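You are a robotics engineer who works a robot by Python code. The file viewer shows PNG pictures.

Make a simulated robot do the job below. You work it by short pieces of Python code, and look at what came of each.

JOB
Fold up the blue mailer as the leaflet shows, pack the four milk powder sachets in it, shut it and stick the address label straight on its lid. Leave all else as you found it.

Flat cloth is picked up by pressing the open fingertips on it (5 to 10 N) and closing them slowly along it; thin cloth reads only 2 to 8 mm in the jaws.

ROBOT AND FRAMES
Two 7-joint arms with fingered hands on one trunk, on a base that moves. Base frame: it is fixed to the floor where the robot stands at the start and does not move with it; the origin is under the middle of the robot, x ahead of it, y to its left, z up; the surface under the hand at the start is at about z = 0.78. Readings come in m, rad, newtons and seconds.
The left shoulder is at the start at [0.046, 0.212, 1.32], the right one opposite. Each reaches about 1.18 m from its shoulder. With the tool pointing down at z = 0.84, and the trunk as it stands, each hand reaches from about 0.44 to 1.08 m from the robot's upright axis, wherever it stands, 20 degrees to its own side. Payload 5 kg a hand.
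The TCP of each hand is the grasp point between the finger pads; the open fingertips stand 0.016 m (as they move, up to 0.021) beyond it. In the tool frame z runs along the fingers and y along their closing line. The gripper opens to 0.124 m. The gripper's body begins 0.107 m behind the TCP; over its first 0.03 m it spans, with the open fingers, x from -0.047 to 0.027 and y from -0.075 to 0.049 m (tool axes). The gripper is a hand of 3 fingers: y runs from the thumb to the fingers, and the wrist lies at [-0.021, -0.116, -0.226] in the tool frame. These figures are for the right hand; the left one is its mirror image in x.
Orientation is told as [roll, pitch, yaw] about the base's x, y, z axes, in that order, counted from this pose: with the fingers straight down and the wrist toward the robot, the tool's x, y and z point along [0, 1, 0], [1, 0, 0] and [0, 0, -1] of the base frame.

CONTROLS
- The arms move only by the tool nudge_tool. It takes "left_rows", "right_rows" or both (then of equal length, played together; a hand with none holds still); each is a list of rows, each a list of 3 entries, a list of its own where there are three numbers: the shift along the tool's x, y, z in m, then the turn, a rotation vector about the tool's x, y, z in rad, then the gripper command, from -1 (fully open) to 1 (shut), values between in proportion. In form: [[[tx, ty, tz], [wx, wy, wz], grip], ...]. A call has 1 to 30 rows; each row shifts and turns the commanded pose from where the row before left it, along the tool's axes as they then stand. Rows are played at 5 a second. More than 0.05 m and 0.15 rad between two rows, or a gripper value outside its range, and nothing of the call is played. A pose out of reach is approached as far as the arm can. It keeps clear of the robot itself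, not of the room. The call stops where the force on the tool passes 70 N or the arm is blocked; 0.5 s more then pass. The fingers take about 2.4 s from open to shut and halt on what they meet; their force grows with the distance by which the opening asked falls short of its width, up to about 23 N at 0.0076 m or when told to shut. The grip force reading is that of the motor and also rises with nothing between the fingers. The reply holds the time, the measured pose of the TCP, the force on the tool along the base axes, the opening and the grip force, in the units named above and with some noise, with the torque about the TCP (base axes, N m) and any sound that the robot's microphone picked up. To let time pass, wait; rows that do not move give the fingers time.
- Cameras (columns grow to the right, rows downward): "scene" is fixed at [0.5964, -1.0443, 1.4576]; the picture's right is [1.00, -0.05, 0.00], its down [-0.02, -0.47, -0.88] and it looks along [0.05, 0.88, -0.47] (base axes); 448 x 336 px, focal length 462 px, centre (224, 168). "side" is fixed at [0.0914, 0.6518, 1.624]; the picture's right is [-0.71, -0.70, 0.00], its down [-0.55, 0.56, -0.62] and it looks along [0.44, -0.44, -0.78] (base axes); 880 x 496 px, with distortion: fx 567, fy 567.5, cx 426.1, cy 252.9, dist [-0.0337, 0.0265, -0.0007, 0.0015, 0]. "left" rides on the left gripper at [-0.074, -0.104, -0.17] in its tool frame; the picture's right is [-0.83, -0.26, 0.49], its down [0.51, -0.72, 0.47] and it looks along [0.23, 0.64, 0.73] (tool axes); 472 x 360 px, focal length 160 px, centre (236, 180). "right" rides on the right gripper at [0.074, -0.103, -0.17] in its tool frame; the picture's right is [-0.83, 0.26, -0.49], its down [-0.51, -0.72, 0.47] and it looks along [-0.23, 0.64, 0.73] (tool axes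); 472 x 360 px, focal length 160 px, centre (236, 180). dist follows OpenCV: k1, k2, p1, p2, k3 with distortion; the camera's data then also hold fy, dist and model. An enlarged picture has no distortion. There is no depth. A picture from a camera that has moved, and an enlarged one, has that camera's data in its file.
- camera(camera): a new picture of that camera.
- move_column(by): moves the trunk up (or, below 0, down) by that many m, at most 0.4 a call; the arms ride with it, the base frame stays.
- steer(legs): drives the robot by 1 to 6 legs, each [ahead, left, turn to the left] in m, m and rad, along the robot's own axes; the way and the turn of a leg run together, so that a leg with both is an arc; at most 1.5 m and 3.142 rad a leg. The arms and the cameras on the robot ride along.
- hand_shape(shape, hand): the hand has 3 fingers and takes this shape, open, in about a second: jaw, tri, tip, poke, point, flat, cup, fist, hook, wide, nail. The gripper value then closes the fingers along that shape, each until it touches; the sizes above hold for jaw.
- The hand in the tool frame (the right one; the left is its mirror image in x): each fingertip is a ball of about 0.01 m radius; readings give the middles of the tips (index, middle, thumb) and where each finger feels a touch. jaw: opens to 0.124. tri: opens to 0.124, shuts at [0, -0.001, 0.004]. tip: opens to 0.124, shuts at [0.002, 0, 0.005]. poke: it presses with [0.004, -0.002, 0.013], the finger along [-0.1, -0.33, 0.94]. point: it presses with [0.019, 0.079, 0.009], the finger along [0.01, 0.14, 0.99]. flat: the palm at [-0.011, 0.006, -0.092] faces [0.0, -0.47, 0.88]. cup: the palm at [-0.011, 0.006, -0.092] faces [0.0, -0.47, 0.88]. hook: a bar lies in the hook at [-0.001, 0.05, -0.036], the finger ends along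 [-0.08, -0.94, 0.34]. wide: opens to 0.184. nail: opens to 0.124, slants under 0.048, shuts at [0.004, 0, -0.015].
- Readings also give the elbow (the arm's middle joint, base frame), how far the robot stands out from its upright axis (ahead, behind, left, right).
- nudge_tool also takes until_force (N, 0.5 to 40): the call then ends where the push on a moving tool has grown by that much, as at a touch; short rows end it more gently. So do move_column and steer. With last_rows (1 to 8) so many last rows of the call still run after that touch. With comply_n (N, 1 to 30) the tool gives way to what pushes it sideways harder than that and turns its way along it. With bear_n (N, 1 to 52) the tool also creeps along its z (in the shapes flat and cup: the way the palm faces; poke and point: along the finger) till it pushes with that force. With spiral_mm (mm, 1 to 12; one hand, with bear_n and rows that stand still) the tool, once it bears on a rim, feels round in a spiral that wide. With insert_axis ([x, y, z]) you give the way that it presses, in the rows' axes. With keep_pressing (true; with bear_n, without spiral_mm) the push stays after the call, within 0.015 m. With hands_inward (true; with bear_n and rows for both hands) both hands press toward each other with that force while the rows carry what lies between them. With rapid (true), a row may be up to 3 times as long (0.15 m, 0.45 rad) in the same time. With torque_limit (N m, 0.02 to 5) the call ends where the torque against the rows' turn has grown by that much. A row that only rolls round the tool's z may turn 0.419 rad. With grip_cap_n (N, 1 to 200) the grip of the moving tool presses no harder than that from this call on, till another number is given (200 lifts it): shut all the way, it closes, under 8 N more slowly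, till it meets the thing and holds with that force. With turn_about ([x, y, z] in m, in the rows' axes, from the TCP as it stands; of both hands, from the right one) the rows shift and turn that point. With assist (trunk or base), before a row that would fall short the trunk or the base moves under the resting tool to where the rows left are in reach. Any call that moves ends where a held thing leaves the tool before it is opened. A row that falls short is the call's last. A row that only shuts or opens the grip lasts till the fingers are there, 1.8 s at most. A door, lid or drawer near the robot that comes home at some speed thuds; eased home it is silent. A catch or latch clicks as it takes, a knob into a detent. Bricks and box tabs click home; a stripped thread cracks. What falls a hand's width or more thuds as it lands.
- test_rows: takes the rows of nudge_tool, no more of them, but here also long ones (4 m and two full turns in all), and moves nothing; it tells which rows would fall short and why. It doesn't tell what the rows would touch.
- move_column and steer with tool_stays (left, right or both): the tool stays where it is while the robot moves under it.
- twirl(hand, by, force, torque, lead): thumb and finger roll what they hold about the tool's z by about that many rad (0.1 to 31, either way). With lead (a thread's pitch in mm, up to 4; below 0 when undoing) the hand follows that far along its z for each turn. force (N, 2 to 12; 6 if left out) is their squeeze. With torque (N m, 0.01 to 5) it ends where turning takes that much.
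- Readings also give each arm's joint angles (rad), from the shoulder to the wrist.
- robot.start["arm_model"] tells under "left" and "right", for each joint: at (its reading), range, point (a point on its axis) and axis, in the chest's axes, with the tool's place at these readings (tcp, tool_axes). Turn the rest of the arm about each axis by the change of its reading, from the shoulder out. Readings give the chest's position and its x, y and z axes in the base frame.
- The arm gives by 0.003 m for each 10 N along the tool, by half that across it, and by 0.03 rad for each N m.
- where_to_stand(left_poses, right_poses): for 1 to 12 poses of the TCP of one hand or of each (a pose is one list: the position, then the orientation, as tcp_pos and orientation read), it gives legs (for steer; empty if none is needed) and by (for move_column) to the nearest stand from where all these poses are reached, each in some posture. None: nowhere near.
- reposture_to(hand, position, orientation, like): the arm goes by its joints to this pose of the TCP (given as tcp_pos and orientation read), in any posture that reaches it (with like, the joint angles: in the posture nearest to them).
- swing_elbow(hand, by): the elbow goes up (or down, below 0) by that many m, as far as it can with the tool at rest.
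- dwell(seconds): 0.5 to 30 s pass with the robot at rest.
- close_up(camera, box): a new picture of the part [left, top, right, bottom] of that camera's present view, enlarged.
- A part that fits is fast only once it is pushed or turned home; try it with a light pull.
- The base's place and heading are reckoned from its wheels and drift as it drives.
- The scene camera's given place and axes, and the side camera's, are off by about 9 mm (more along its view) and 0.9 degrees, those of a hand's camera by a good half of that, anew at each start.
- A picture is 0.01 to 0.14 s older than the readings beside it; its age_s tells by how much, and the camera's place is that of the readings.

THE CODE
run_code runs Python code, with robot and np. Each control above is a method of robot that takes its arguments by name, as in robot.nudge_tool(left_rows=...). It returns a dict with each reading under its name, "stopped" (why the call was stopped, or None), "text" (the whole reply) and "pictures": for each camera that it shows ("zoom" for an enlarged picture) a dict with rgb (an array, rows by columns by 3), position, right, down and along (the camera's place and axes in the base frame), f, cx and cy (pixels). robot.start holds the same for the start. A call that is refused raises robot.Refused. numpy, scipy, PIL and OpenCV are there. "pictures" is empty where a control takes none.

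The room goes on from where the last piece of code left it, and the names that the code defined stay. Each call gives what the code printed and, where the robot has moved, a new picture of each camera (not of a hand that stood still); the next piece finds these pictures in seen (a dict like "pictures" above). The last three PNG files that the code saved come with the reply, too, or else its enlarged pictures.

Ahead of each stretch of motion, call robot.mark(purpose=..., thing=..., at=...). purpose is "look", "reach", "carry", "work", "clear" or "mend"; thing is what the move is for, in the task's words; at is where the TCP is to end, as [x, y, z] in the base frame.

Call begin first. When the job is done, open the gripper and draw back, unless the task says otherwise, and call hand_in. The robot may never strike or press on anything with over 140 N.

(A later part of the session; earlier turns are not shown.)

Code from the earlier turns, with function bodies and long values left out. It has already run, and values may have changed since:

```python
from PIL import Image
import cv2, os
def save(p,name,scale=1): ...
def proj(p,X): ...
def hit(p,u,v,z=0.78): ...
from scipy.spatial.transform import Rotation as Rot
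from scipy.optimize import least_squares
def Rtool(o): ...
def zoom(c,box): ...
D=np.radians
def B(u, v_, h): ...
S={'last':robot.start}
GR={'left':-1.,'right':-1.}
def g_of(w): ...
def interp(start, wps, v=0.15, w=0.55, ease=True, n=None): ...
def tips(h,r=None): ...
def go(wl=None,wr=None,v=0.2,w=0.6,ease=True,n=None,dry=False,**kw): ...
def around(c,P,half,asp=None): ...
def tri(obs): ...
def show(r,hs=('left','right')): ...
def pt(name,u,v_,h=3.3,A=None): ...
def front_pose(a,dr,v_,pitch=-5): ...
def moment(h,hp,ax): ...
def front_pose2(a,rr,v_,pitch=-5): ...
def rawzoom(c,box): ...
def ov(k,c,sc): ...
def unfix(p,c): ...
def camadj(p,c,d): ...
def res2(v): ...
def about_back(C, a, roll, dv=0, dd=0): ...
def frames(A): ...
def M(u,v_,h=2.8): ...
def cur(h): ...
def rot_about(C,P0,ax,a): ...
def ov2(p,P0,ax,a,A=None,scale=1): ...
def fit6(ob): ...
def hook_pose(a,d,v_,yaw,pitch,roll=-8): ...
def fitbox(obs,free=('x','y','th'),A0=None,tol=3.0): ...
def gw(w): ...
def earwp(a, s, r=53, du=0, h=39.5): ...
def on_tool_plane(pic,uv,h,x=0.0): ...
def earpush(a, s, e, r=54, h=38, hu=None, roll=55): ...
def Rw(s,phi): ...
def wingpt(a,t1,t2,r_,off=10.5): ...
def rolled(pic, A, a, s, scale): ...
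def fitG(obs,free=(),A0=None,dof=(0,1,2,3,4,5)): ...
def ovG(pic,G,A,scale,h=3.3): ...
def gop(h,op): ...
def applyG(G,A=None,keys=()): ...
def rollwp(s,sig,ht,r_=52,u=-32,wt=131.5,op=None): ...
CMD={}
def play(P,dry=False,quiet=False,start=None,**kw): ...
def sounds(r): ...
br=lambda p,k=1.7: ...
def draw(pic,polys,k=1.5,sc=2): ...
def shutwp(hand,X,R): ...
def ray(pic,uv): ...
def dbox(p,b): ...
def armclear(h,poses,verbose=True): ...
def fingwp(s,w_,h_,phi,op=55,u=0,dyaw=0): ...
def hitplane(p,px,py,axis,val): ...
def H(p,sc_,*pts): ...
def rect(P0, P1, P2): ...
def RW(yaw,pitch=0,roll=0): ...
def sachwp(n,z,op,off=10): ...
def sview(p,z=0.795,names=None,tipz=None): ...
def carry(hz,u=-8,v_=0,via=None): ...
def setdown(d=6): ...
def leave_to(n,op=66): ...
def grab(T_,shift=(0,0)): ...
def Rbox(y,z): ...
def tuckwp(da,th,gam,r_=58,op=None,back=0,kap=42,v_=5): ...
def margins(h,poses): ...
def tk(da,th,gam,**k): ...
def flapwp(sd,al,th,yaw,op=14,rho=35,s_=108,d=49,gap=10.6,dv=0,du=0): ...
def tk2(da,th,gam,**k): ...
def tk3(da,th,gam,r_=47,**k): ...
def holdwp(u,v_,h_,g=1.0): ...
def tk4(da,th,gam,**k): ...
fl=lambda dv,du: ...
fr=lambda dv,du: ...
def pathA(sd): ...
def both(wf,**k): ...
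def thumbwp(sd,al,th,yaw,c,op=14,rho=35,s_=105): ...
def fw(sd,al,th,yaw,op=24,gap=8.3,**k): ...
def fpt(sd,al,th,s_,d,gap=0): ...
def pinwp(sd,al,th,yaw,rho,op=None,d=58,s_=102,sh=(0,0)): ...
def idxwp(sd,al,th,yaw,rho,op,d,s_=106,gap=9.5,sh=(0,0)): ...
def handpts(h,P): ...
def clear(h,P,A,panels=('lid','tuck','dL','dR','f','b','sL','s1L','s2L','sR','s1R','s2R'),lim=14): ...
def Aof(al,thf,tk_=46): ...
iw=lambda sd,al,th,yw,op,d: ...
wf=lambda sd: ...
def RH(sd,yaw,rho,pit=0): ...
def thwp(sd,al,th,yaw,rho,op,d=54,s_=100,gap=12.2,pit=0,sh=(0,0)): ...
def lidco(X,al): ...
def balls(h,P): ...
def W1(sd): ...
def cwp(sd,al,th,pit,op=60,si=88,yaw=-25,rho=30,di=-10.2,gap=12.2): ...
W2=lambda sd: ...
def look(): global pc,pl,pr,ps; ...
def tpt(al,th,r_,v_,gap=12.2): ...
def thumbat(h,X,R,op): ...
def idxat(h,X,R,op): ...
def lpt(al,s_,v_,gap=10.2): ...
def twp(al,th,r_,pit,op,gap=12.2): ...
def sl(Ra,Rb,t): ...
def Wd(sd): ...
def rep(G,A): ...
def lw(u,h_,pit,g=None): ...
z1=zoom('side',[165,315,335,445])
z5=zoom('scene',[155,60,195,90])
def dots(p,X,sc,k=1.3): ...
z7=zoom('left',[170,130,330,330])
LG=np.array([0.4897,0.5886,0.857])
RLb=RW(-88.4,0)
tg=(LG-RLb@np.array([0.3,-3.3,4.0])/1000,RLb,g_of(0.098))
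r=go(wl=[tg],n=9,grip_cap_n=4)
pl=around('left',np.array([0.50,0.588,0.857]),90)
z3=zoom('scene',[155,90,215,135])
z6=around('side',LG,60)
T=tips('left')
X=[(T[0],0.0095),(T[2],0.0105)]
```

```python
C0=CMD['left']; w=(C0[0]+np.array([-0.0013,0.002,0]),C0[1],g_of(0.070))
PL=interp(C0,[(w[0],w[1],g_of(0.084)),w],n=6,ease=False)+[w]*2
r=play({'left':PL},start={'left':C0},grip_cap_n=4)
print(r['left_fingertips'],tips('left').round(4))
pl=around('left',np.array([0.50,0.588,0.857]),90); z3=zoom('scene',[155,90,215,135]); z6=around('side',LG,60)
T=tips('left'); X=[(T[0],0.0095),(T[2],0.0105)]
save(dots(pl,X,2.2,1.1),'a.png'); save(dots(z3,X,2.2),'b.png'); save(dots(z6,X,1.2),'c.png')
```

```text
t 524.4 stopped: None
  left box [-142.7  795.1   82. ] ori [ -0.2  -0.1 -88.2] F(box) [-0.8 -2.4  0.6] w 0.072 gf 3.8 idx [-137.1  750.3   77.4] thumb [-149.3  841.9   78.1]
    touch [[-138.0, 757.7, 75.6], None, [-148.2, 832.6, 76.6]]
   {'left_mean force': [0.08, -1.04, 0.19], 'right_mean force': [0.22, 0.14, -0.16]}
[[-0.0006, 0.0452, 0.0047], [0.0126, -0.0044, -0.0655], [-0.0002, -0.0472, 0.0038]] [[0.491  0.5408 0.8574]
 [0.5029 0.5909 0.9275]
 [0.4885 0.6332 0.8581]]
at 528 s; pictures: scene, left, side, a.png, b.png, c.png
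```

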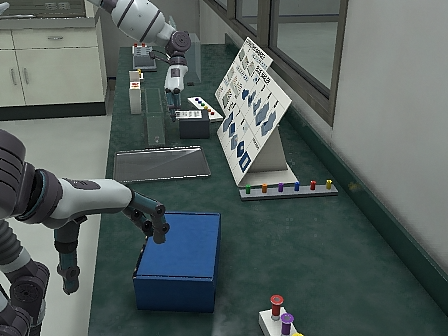

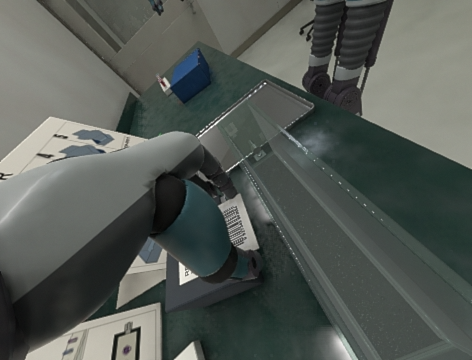

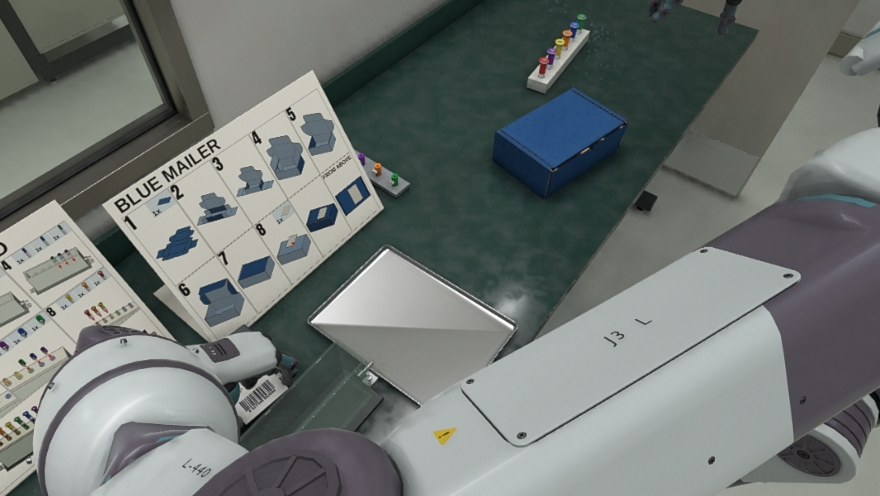

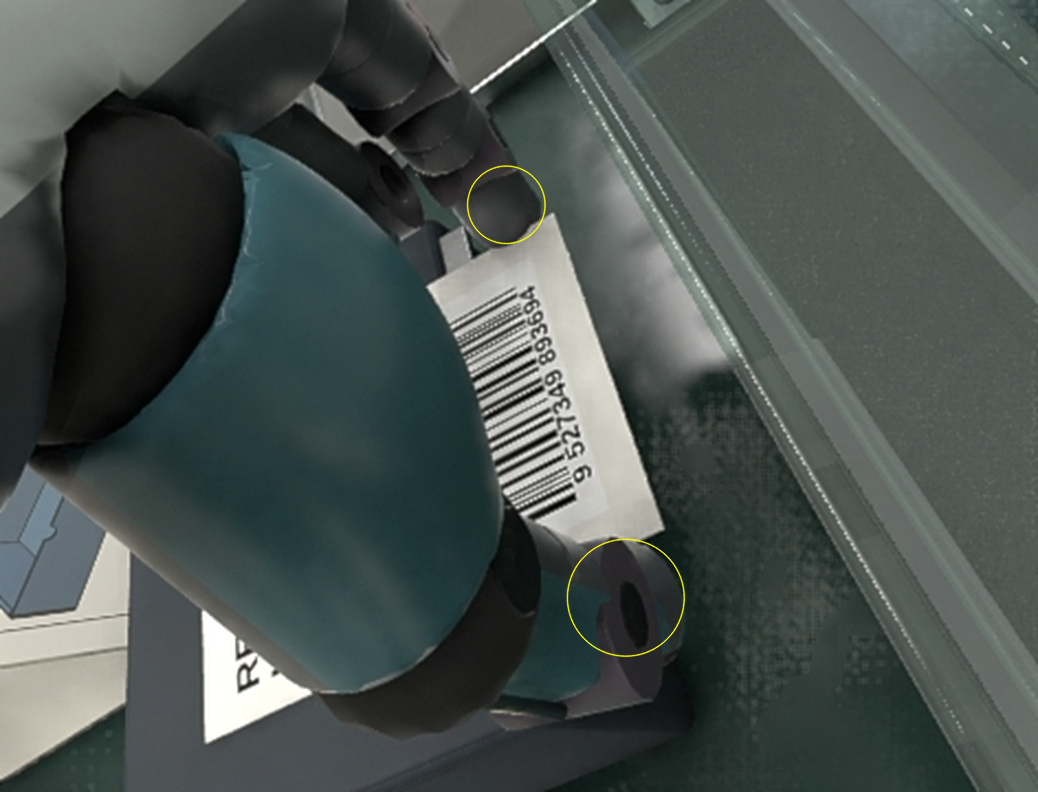

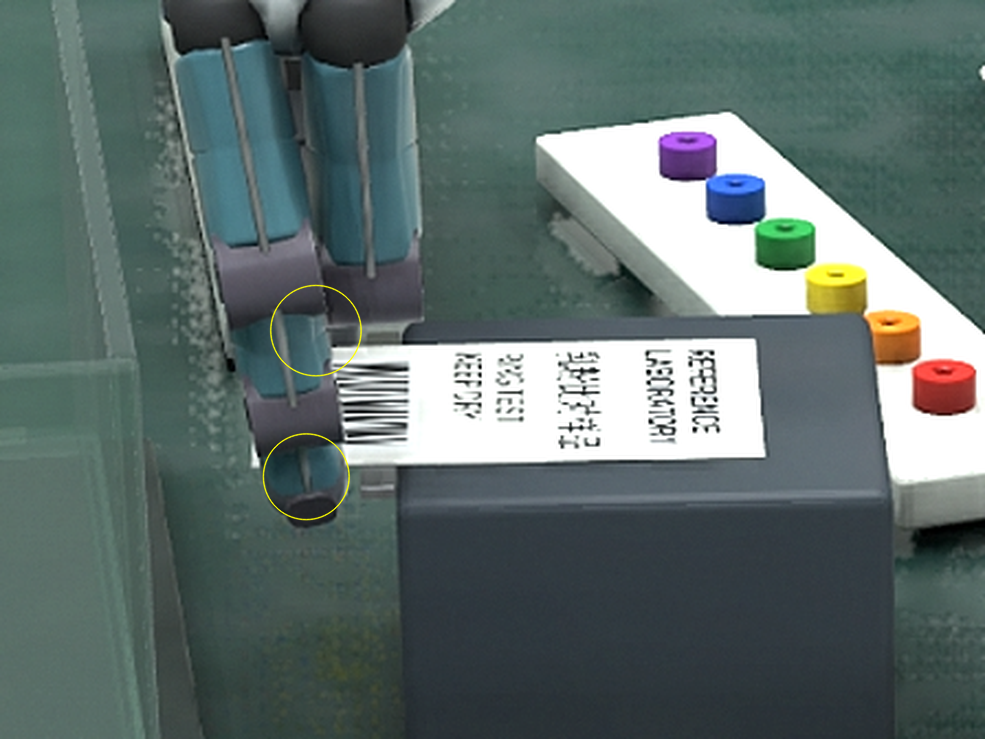

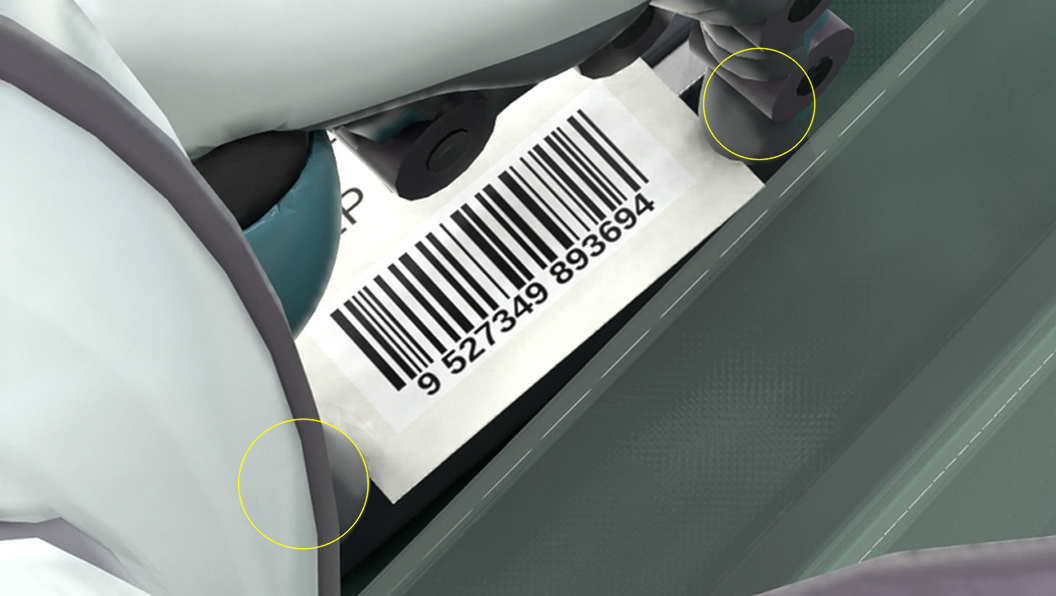

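```python
C0=CMD['left']; g=g_of(0.066)
PL=[(C0[0],C0[1],g)]+interp((C0[0],C0[1],g),[(C0[0]+np.array([-0.005,0,0.016]),C0[1],g)],n=6)
robot.mark(purpose='carry',thing='address label',at=B(-46,-18,110).tolist())
r=play({'left':PL},start={'left':C0},grip_cap_n=6,until_force=6)
print(r['left_fingertips'],tips('left').round(4)); print(r['text'][-300:])
def lookL():
    global pl,z3,z6
    c=tips('left')[[0,2]].mean(0)
    pl=around('left',c+[0.01,0,0],90); z3=around('scene',c+[0.04,0,0],30); z6=around('side',c+[0.02,0,0],70)
    save(br(pl,1.1),'a.png',2.2); save(br(z3,1.2),'b.png',2.2); save(br(z6,1.2),'c.png',1.2)
lookL()
```

```text
t 530.5 stopped: stopped in row 7 (left hand): the held thing left the tool; the commanded pose is now the measured one
  left box [-144.9  796.5   94.2] ori [ -0.2  -0.1 -88.2] F(box) [ 1.   0.  -0.1] w 0.0648 gf 0.1 idx [-139.4  754.9   89.2] thumb [-151.1  838.8   90. ]
[[-0.0002, 0.042, 0.0051], [0.0132, -0.0048, -0.057], [-0.0004, -0.0427, 0.0041]] [[0.4892 0.5456 0.8692]
 [0.5013 0.5929 0.9312]
 [0.4864 0.6303 0.87  ]]
ding: [-0.0039, -0.0013, 0.002]
stands out: [0.567, 0.26, 0.81, 0.765]
chest position: [-0.0036, -0.0005, 1.3706]
chest axes: [[0.9841, 0.0, -0.1775], [0.0, 1.0, -0.0001], [0.1775, 0.0001, 0.9841]]
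stopped in row 7 (left hand): the held thing left the tool; the commanded pose is now the measured one
at 534 s; pictures: scene, left, side, a.png, b.png, c.png
```

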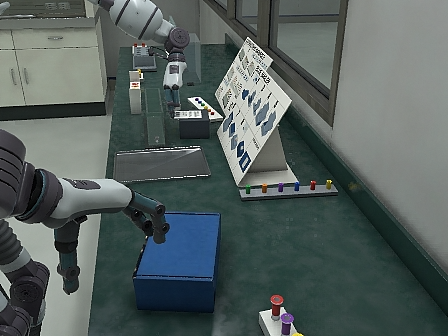

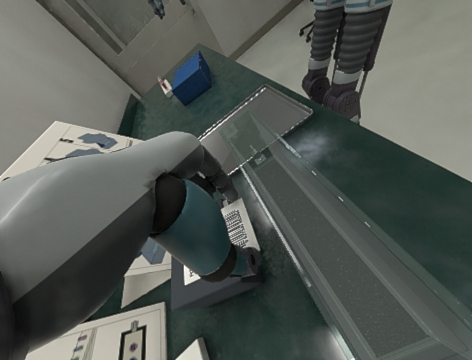

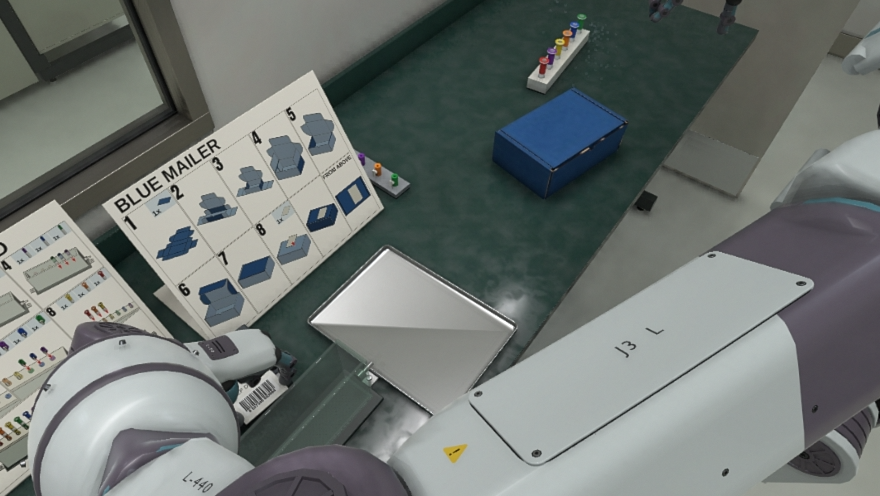

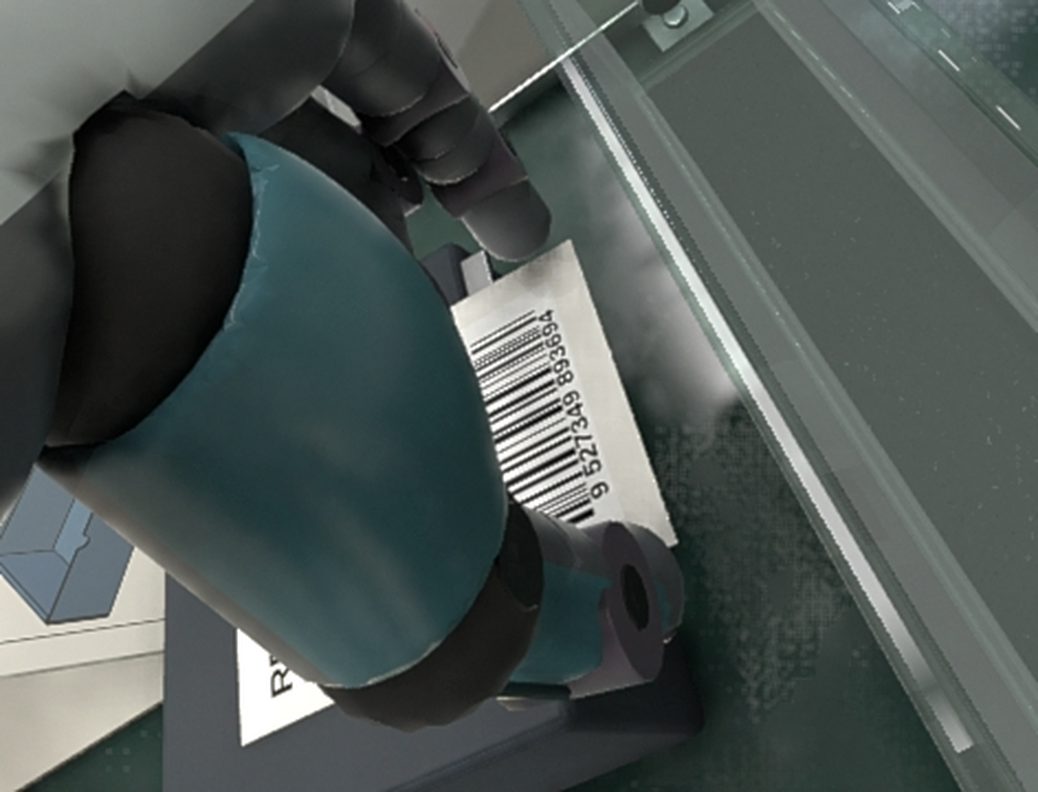

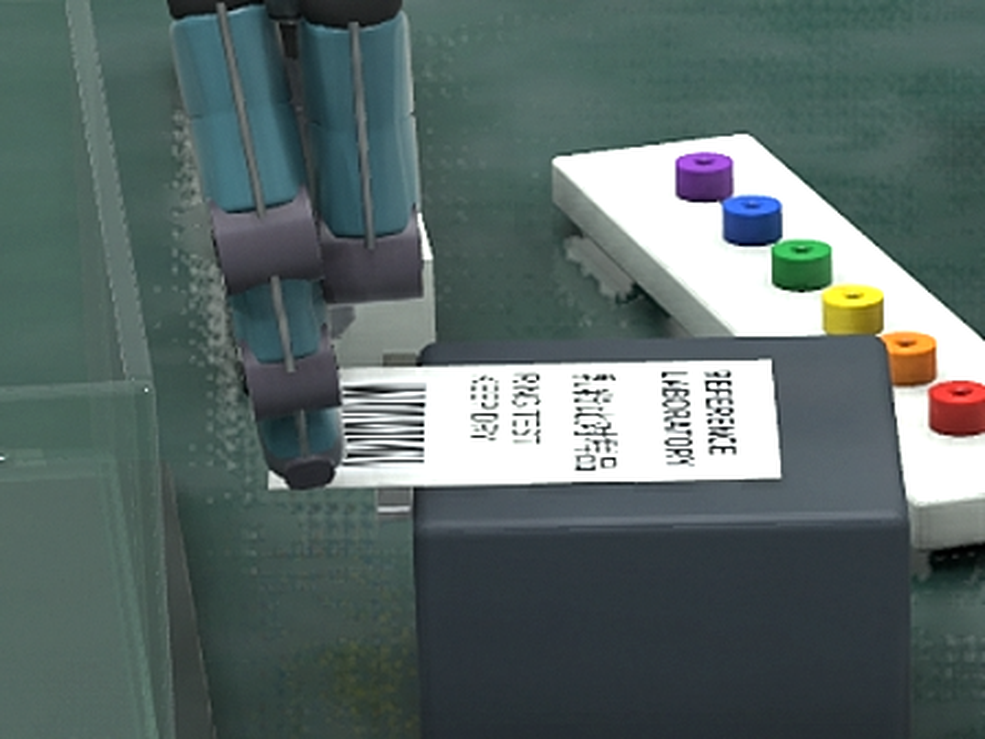

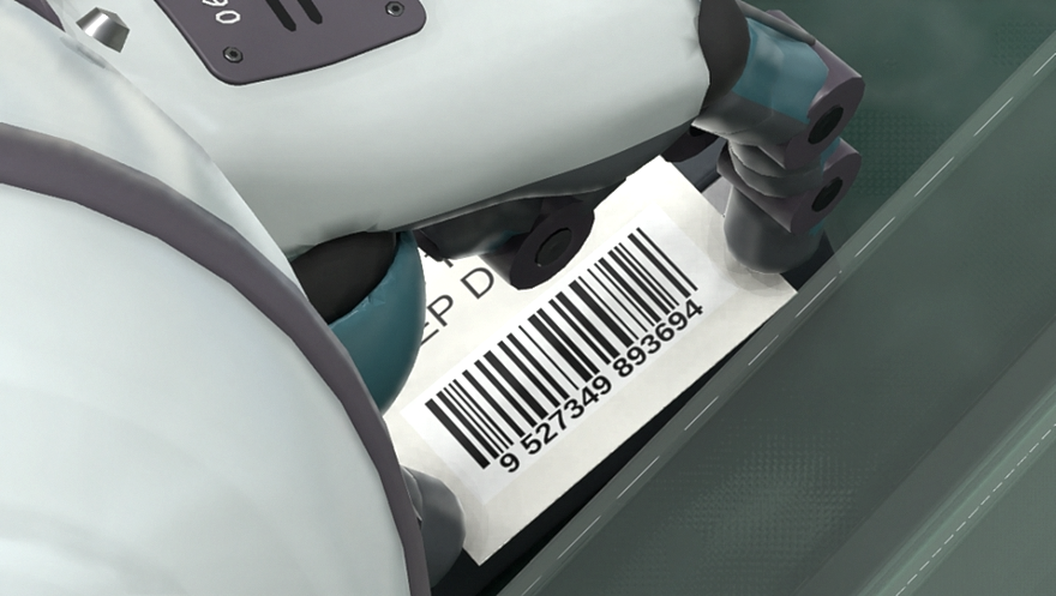

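```python
GR['left']=g_of(0.066)
tg=(np.array([0.4897,0.5876,0.855])-RLb@np.array([-0.4,-1.0,4.2])/1000,RLb,g_of(0.086))
c0=cur('left')
PL=interp(c0,[(c0[0]+[0.001,0,-0.001],RLb,g_of(0.088)),tg,(tg[0],RLb,g_of(0.064))],n=11,ease=False)+[(tg[0],RLb,g_of(0.064))]*2
robot.mark(purpose='mend',thing='address label',at=tg[0].tolist())
r=play({'left':PL},grip_cap_n=12,start={'left':c0})
print(r['left_fingertips'],tips('left').round(4))
lookL()
```

```text
t 540.5 stopped: None
  left box [-143.1  795.2   80.3] ori [ -0.2  -0.1 -88.2] F(box) [-0.3 -0.4  0.7] w 0.0589 gf 1.6 idx [-137.7  755.6   75.1] thumb [-148.3  832.3   76.7]
    touch [[-139.7, 756.7, 95.3], None, [-149.1, 831.7, 100.4]]
   {'left_mean force': [0.08, -0.03, 0.0], 'right_mean force': [-0.17, -0.19, -0.03]}
[[0.0, 0.04, 0.0053], [0.0136, -0.004, -0.067], [-0.0001, -0.0375, 0.0035]] [[0.491  0.5461 0.8551]
 [0.5035 0.5907 0.9273]
 [0.4885 0.6236 0.8567]]
at 544 s; pictures: scene, left, side, a.png, b.png, c.png
```

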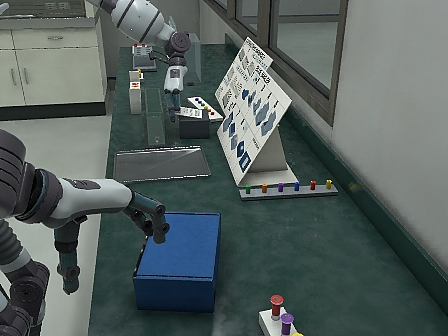

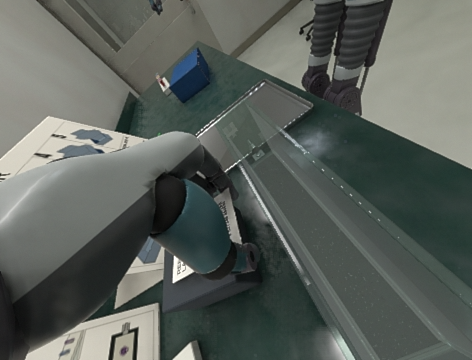

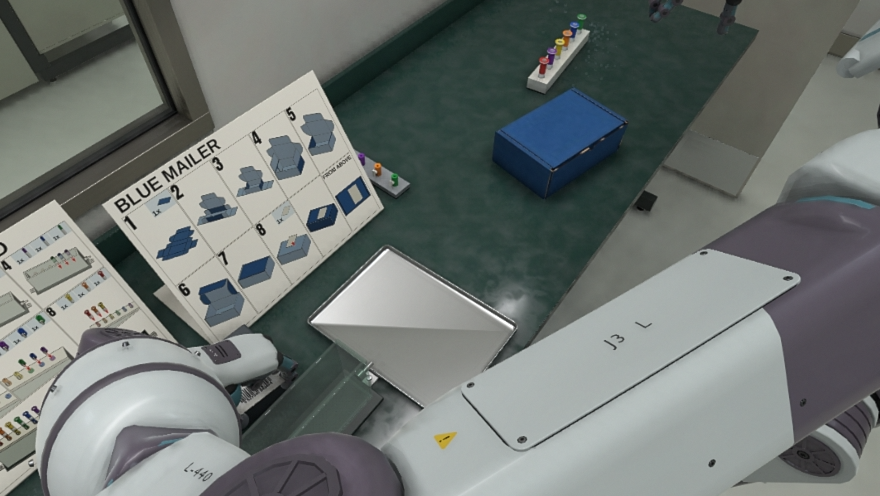

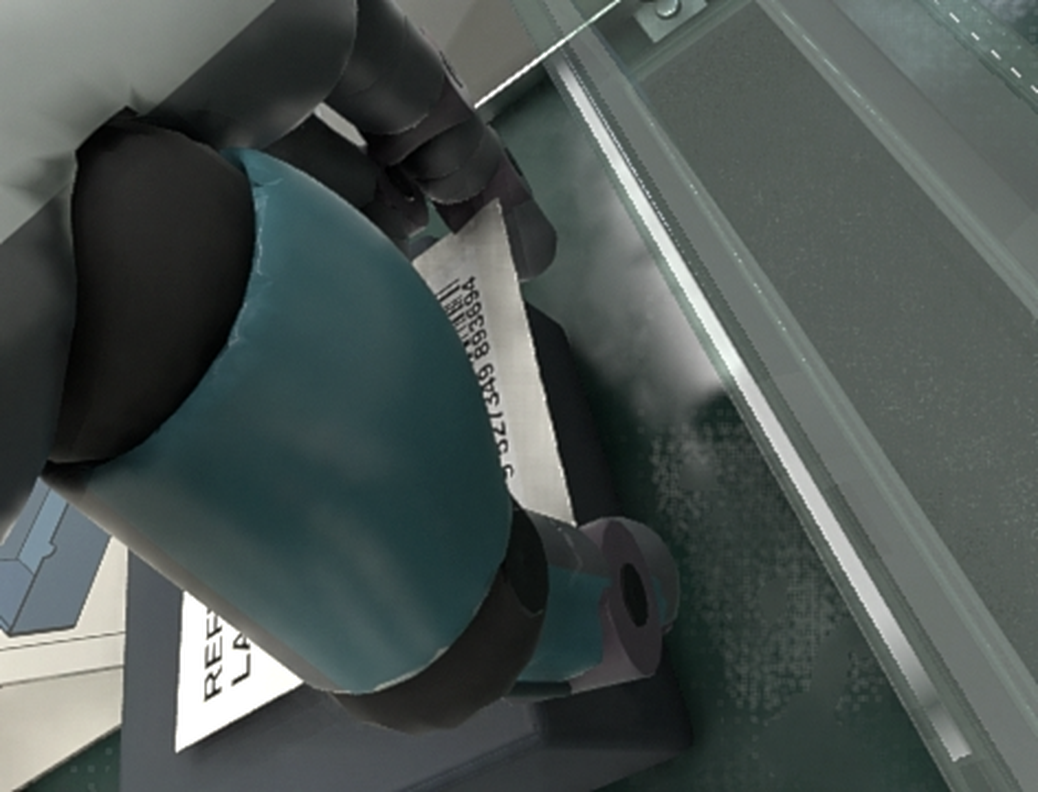

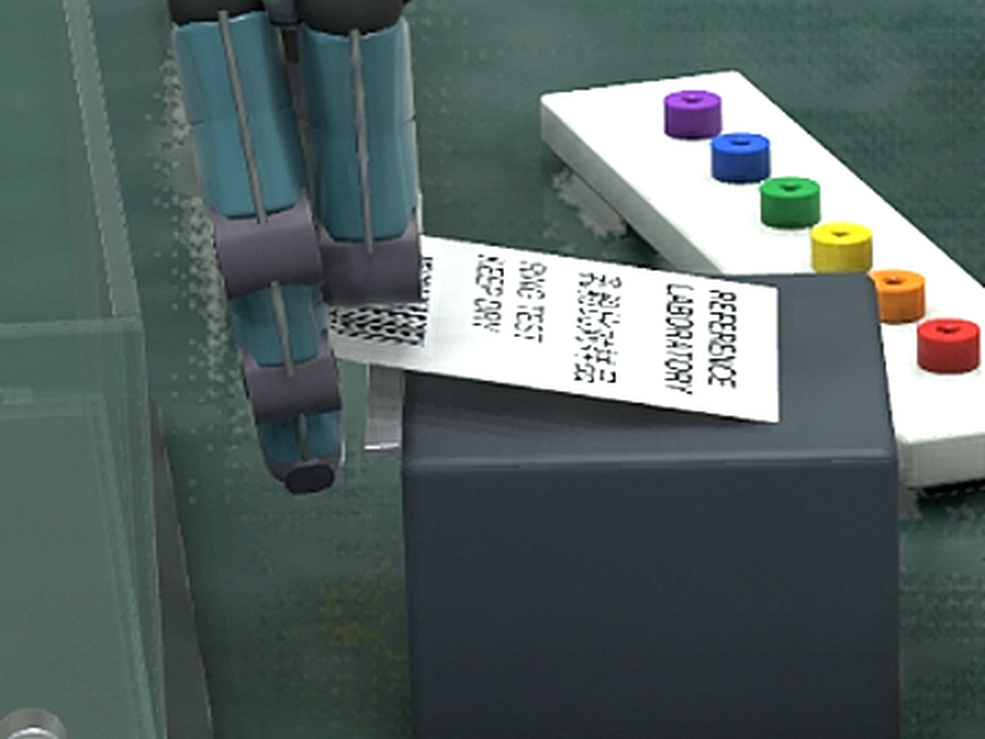

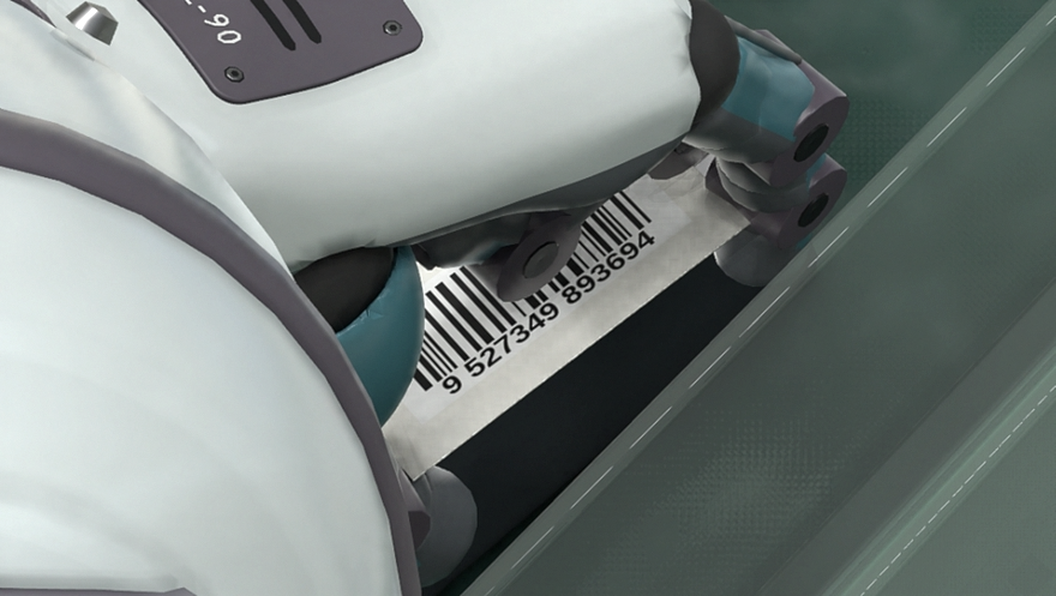

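```python
r0=S['last']
def tch(r,h='left'):
    p=np.array(r[h+'_tcp_pos']); R=Rtool(r[h+'_orientation'])
    return [None if t is None else (p+R@np.array(t)).round(4) for t in r.get(h+'_touch',[])]
print(tch(r0),r0.get('left_touch'))
r=robot.dwell(seconds=0.5); show(r,('left',)); print(tch(r),r.get('left_touch'),r['left_fingertips'])
LW,LLn=0.076,0.114
def labfit(obs,x0):
    cs=np.array([[LLn/2,LW/2,0],[LLn/2,-LW/2,0],[-LLn/2,-LW/2,0],[-LLn/2,LW/2,0]])  # far-left, far-right, near-right, near-left
    mk=lambda x: x[:3]+cs@Rot.from_euler('ZYX',D(x[3:])).as_matrix().T
    def f(x):
        C=mk(x); o=[]
        for p,sc,i,uv in obs:
            uv=np.array(uv,float)/sc
            if isinstance(i,tuple):
                a,b=proj(p,C[i[0]]),proj(p,C[i[1]]); d=(b-a)/np.linalg.norm(b-a); e=uv-a; o.append((d[0]*e[1]-d[1]*e[0])*((C[list(i)].mean(0)-p['position'])@p['along'])/p['f']*1000)
            else: o+=list((proj(p,C[i])-uv)*((C[i]-p['position'])@p['along'])/p['f']*1000)
        return o
    s=least_squares(f,np.array(x0,float),x_scale=[1e-3]*3+[1]*3); print('centre',s.x[:3].round(4),'yaw,pitch,roll',s.x[3:].round(1),'rms',np.sqrt(np.mean(s.fun**2)).round(2)); return s.x,mk(s.x)
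x,C=labfit([(pl,2.2,2,(498,199)),(pl,2.2,0,(176,752)),(pl,2.2,(2,3),(575,520)),(pl,2.2,(1,2),(414,259)),(z3,2.2,0,(777,289)),(z3,2.2,1,(779,421)),(z3,2.2,(1,2),(338,360)),(z3,2.2,(0,3),(422,236))],[0.54,0.588,0.868,1.6,11,0])
print(C.round(4))
lookL()
```

```text
[array([0.4891, 0.5475, 0.8753]), None, array([0.4876, 0.623 , 0.8804])] [[-0.0019, 0.0386, -0.0149], None, [-0.0011, -0.0369, -0.0202]]
t 546.8 stopped: None
  left box [-143.1  795.2   80.3] ori [ -0.2  -0.1 -88.2] F(box) [0.9 0.3 0. ] w 0.062 gf 1.0 idx [-137.6  754.2   75.1] thumb [-149.1  835.2   76.6]
    touch [[-140.3, 756.6, 94.9], None, [-149.7, 832.2, 99.3]]
   {'left_mean force': [-0.12, -0.4, 0.09], 'right_mean force': [0.39, 0.44, -0.28]}
[array([0.4885, 0.5474, 0.8749]), None, array([0.4871, 0.6236, 0.8793])] [[-0.0025, 0.0387, -0.0145], None, [-0.0016, -0.0375, -0.0191]] [[-0.0001, 0.0414, 0.0053], [0.013, -0.0043, -0.0579], [-0.0005, -0.0405, 0.0036]]
centre [0.5394 0.5872 0.8675] yaw,pitch,roll [0.7 9.9 3.2] rms 0.67
[[0.5954 0.6258 0.8598]
 [0.5956 0.55   0.8556]
 [0.4833 0.5486 0.8752]
 [0.4831 0.6245 0.8794]]
at 551 s; pictures: scene, side, a.png, b.png, c.png
```

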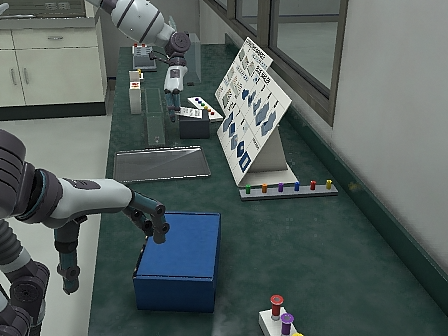

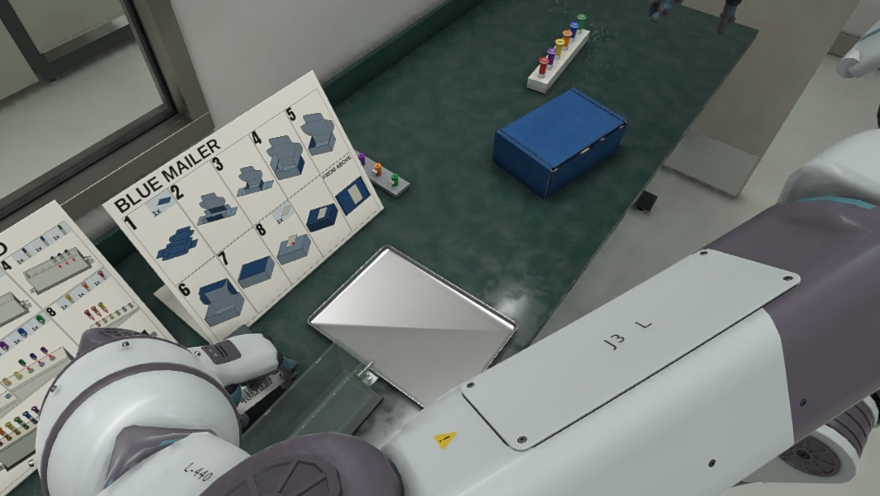

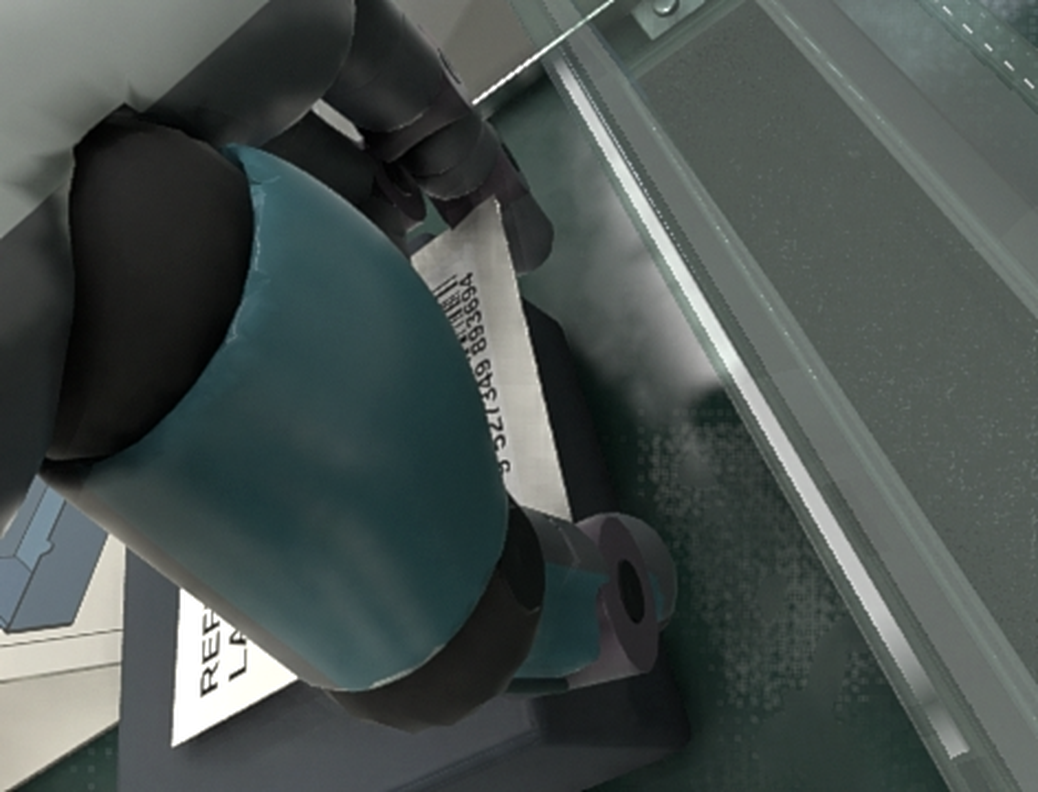

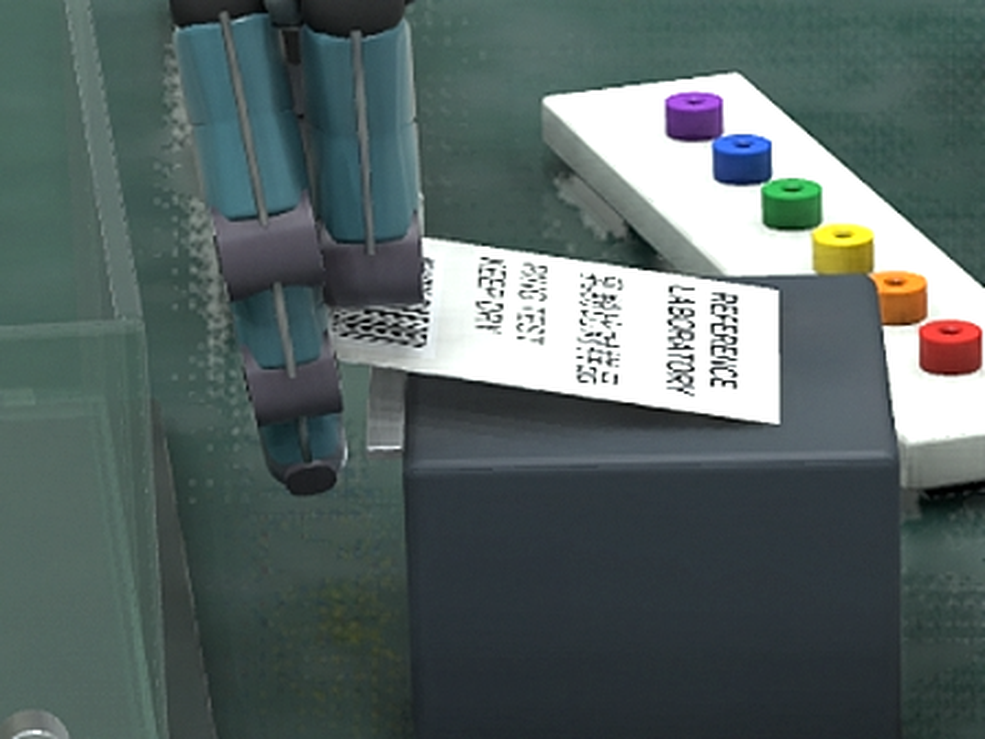

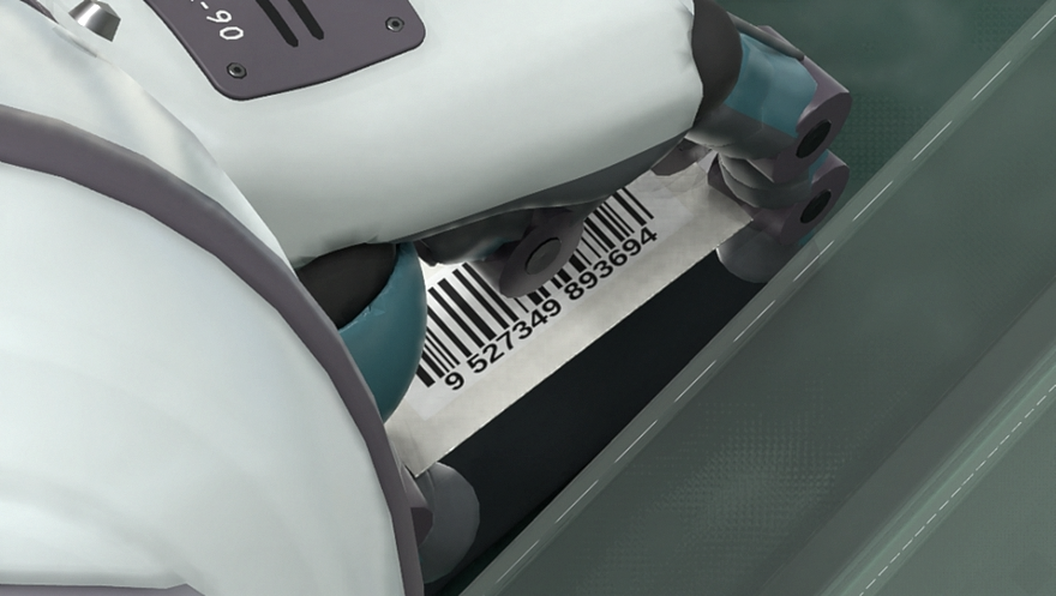

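```python
C0=CMD['left']
PL=interp(C0,[(C0[0]+np.array([0.001,0,0.02]),C0[1],C0[2])],n=7)
robot.mark(purpose='carry',thing='address label',at=B(-46,-18,110).tolist())
r=play({'left':PL},start={'left':C0},grip_cap_n=3)
print(tch(r),r.get('left_touch'),r['left_fingertips'])
lookL()
```

```text
t 553.7 stopped: None
  left box [-144.1  794.2   98.3] ori [ -0.1  -0.1 -88.2] F(box) [1.4 0.6 0.3] w 0.062 gf 1.1 idx [-138.6  753.1   93.1] thumb [-150.1  834.2   94.6]
    touch [[-140.1, 754.7, 113.4], None, [-150.3, 830.8, 117.4]]
[array([0.4885, 0.5455, 0.8934]), None, array([0.4864, 0.6223, 0.8974])] [[-0.0014, 0.0397, -0.015], None, [-0.0012, -0.0371, -0.0192]] [[-0.0001, 0.0414, 0.0053], [0.013, -0.0043, -0.0579], [-0.0005, -0.0405, 0.0036]]
at 558 s; pictures: scene, left, side, a.png, b.png, c.png
```

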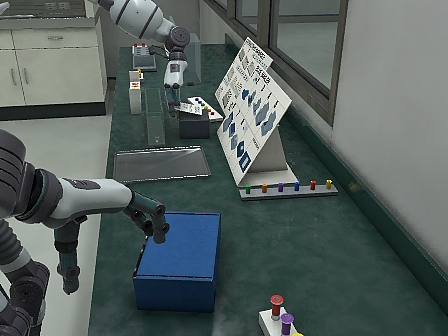

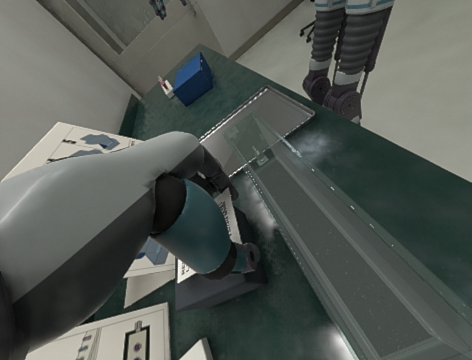

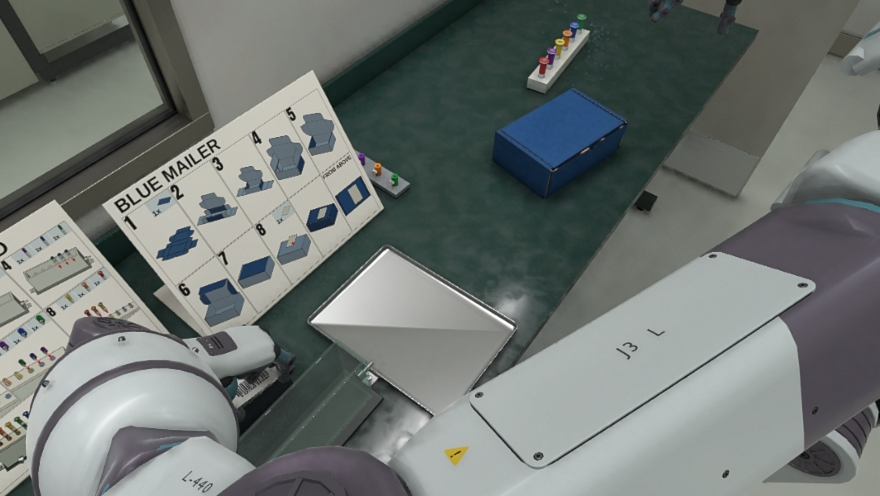

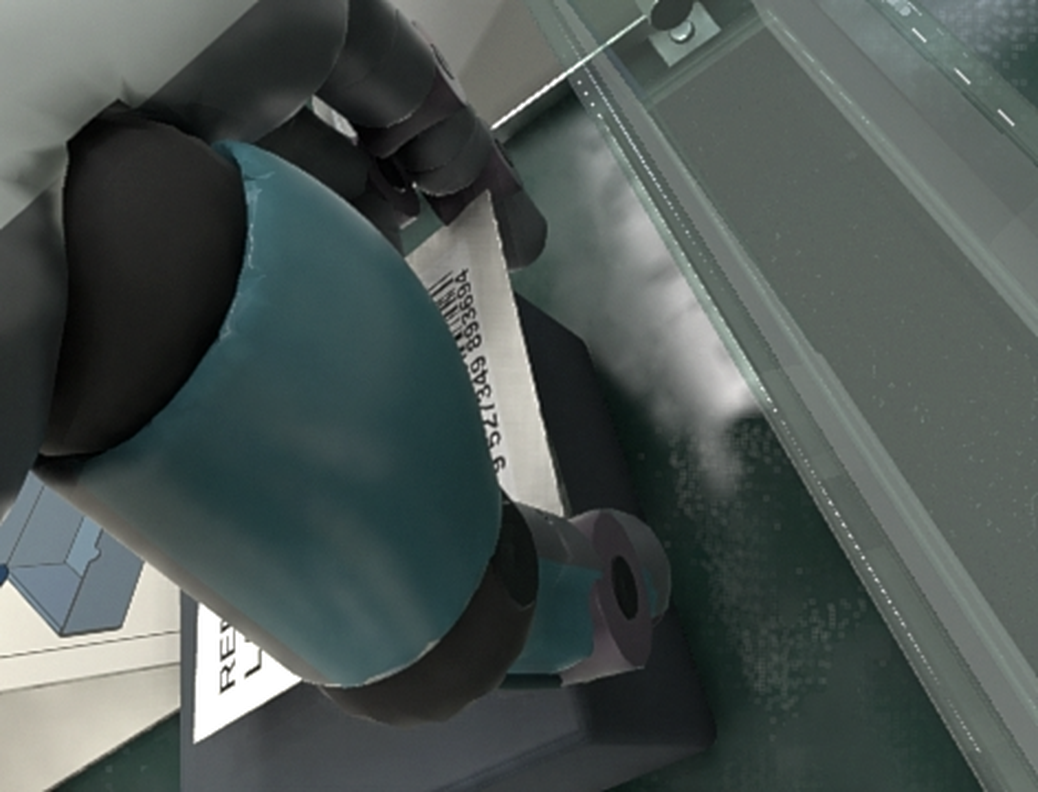

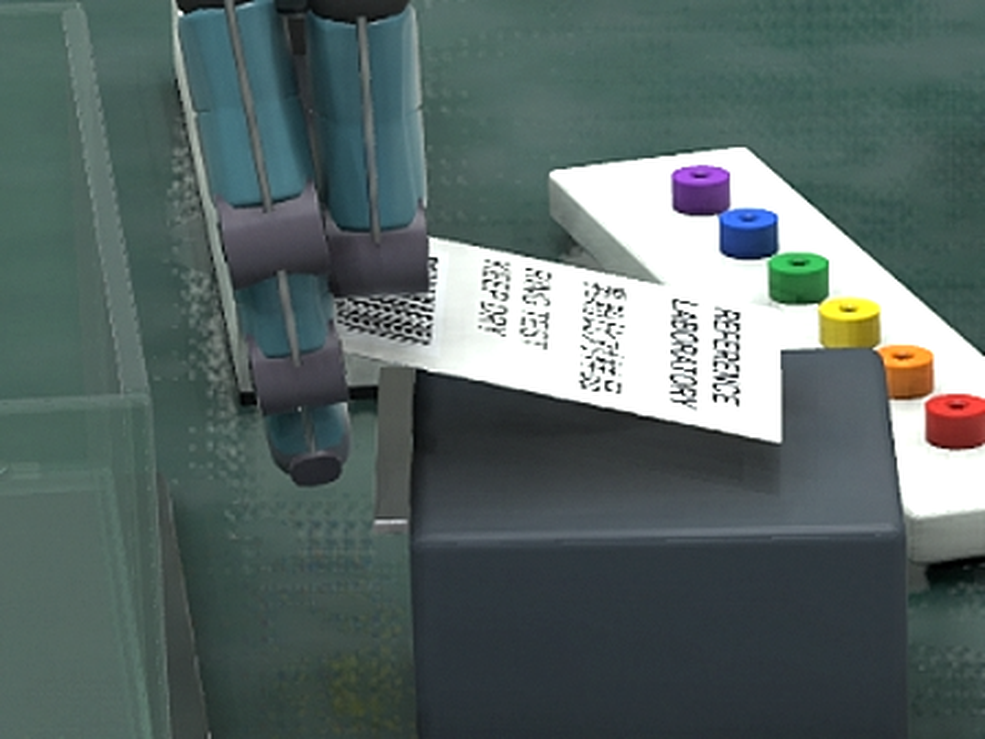

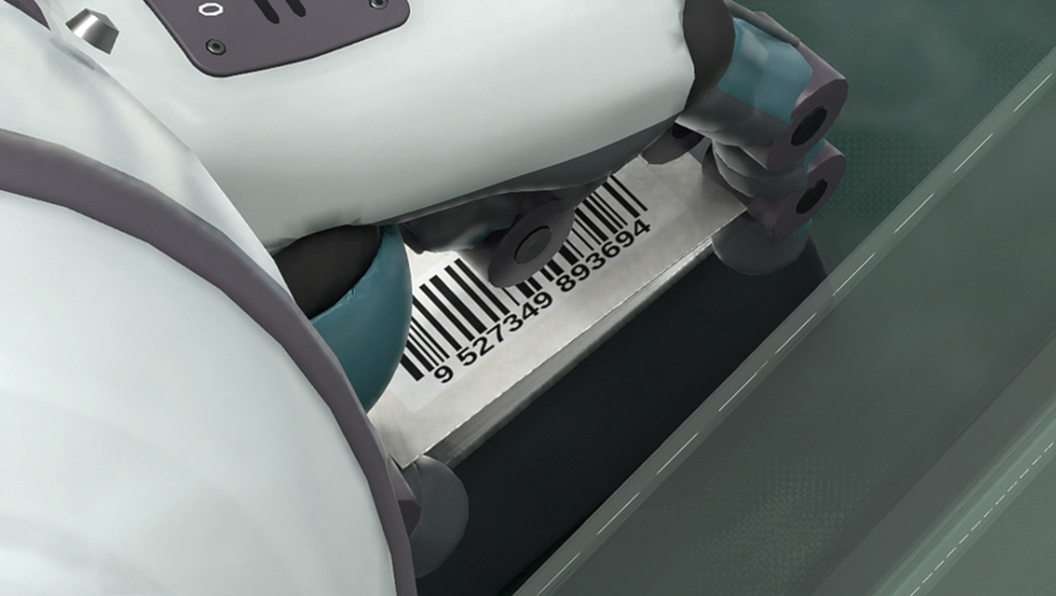

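```python
x,C=labfit([(pl,2.2,2,(489,190)),(pl,2.2,0,(194,744)),(pl,2.2,(2,3),(566,512)),(pl,2.2,(1,2),(407,257)),(z3,2.2,1,(781,441)),(z3,2.2,(1,2),(345,355)),(z3,2.2,(0,3),(430,238))],[0.54,0.588,0.88,1.6,13,0]); print(C.round(4))
r=robot.dwell(seconds=0.5); show(r,('left',)); print(tch(r),r.get('left_touch'))
plo,z3o=pl,z3
lookL()
```

```text
centre [0.5387 0.5857 0.8842] yaw,pitch,roll [ 0.2 13.2  2.6] rms 0.42
[[0.5945 0.6238 0.8729]
 [0.594  0.5479 0.8695]
 [0.4829 0.5476 0.8955]
 [0.4835 0.6235 0.8988]]
t 560.0 stopped: None
  left box [-144.2  794.4   98. ] ori [ -0.2  -0.1 -88.2] F(box) [0.2 0.2 1.4] w 0.062 gf 0.8 idx [-138.7  753.3   92.8] thumb [-150.2  834.4   94.3]
    touch [[-140.7, 754.4, 113.0], None, [-150.4, 830.7, 116.7]]
   {'left_mean force': [0.0, 0.22, 0.04], 'right_mean force': [-0.07, -0.01, -0.19]}
[array([0.4879, 0.5453, 0.893 ]), None, array([0.4862, 0.6222, 0.8967])] [[-0.002, 0.0401, -0.0149], None, [-0.0013, -0.0368, -0.0188]]
at 564 s; pictures: scene, side, a.png, b.png, c.png
```

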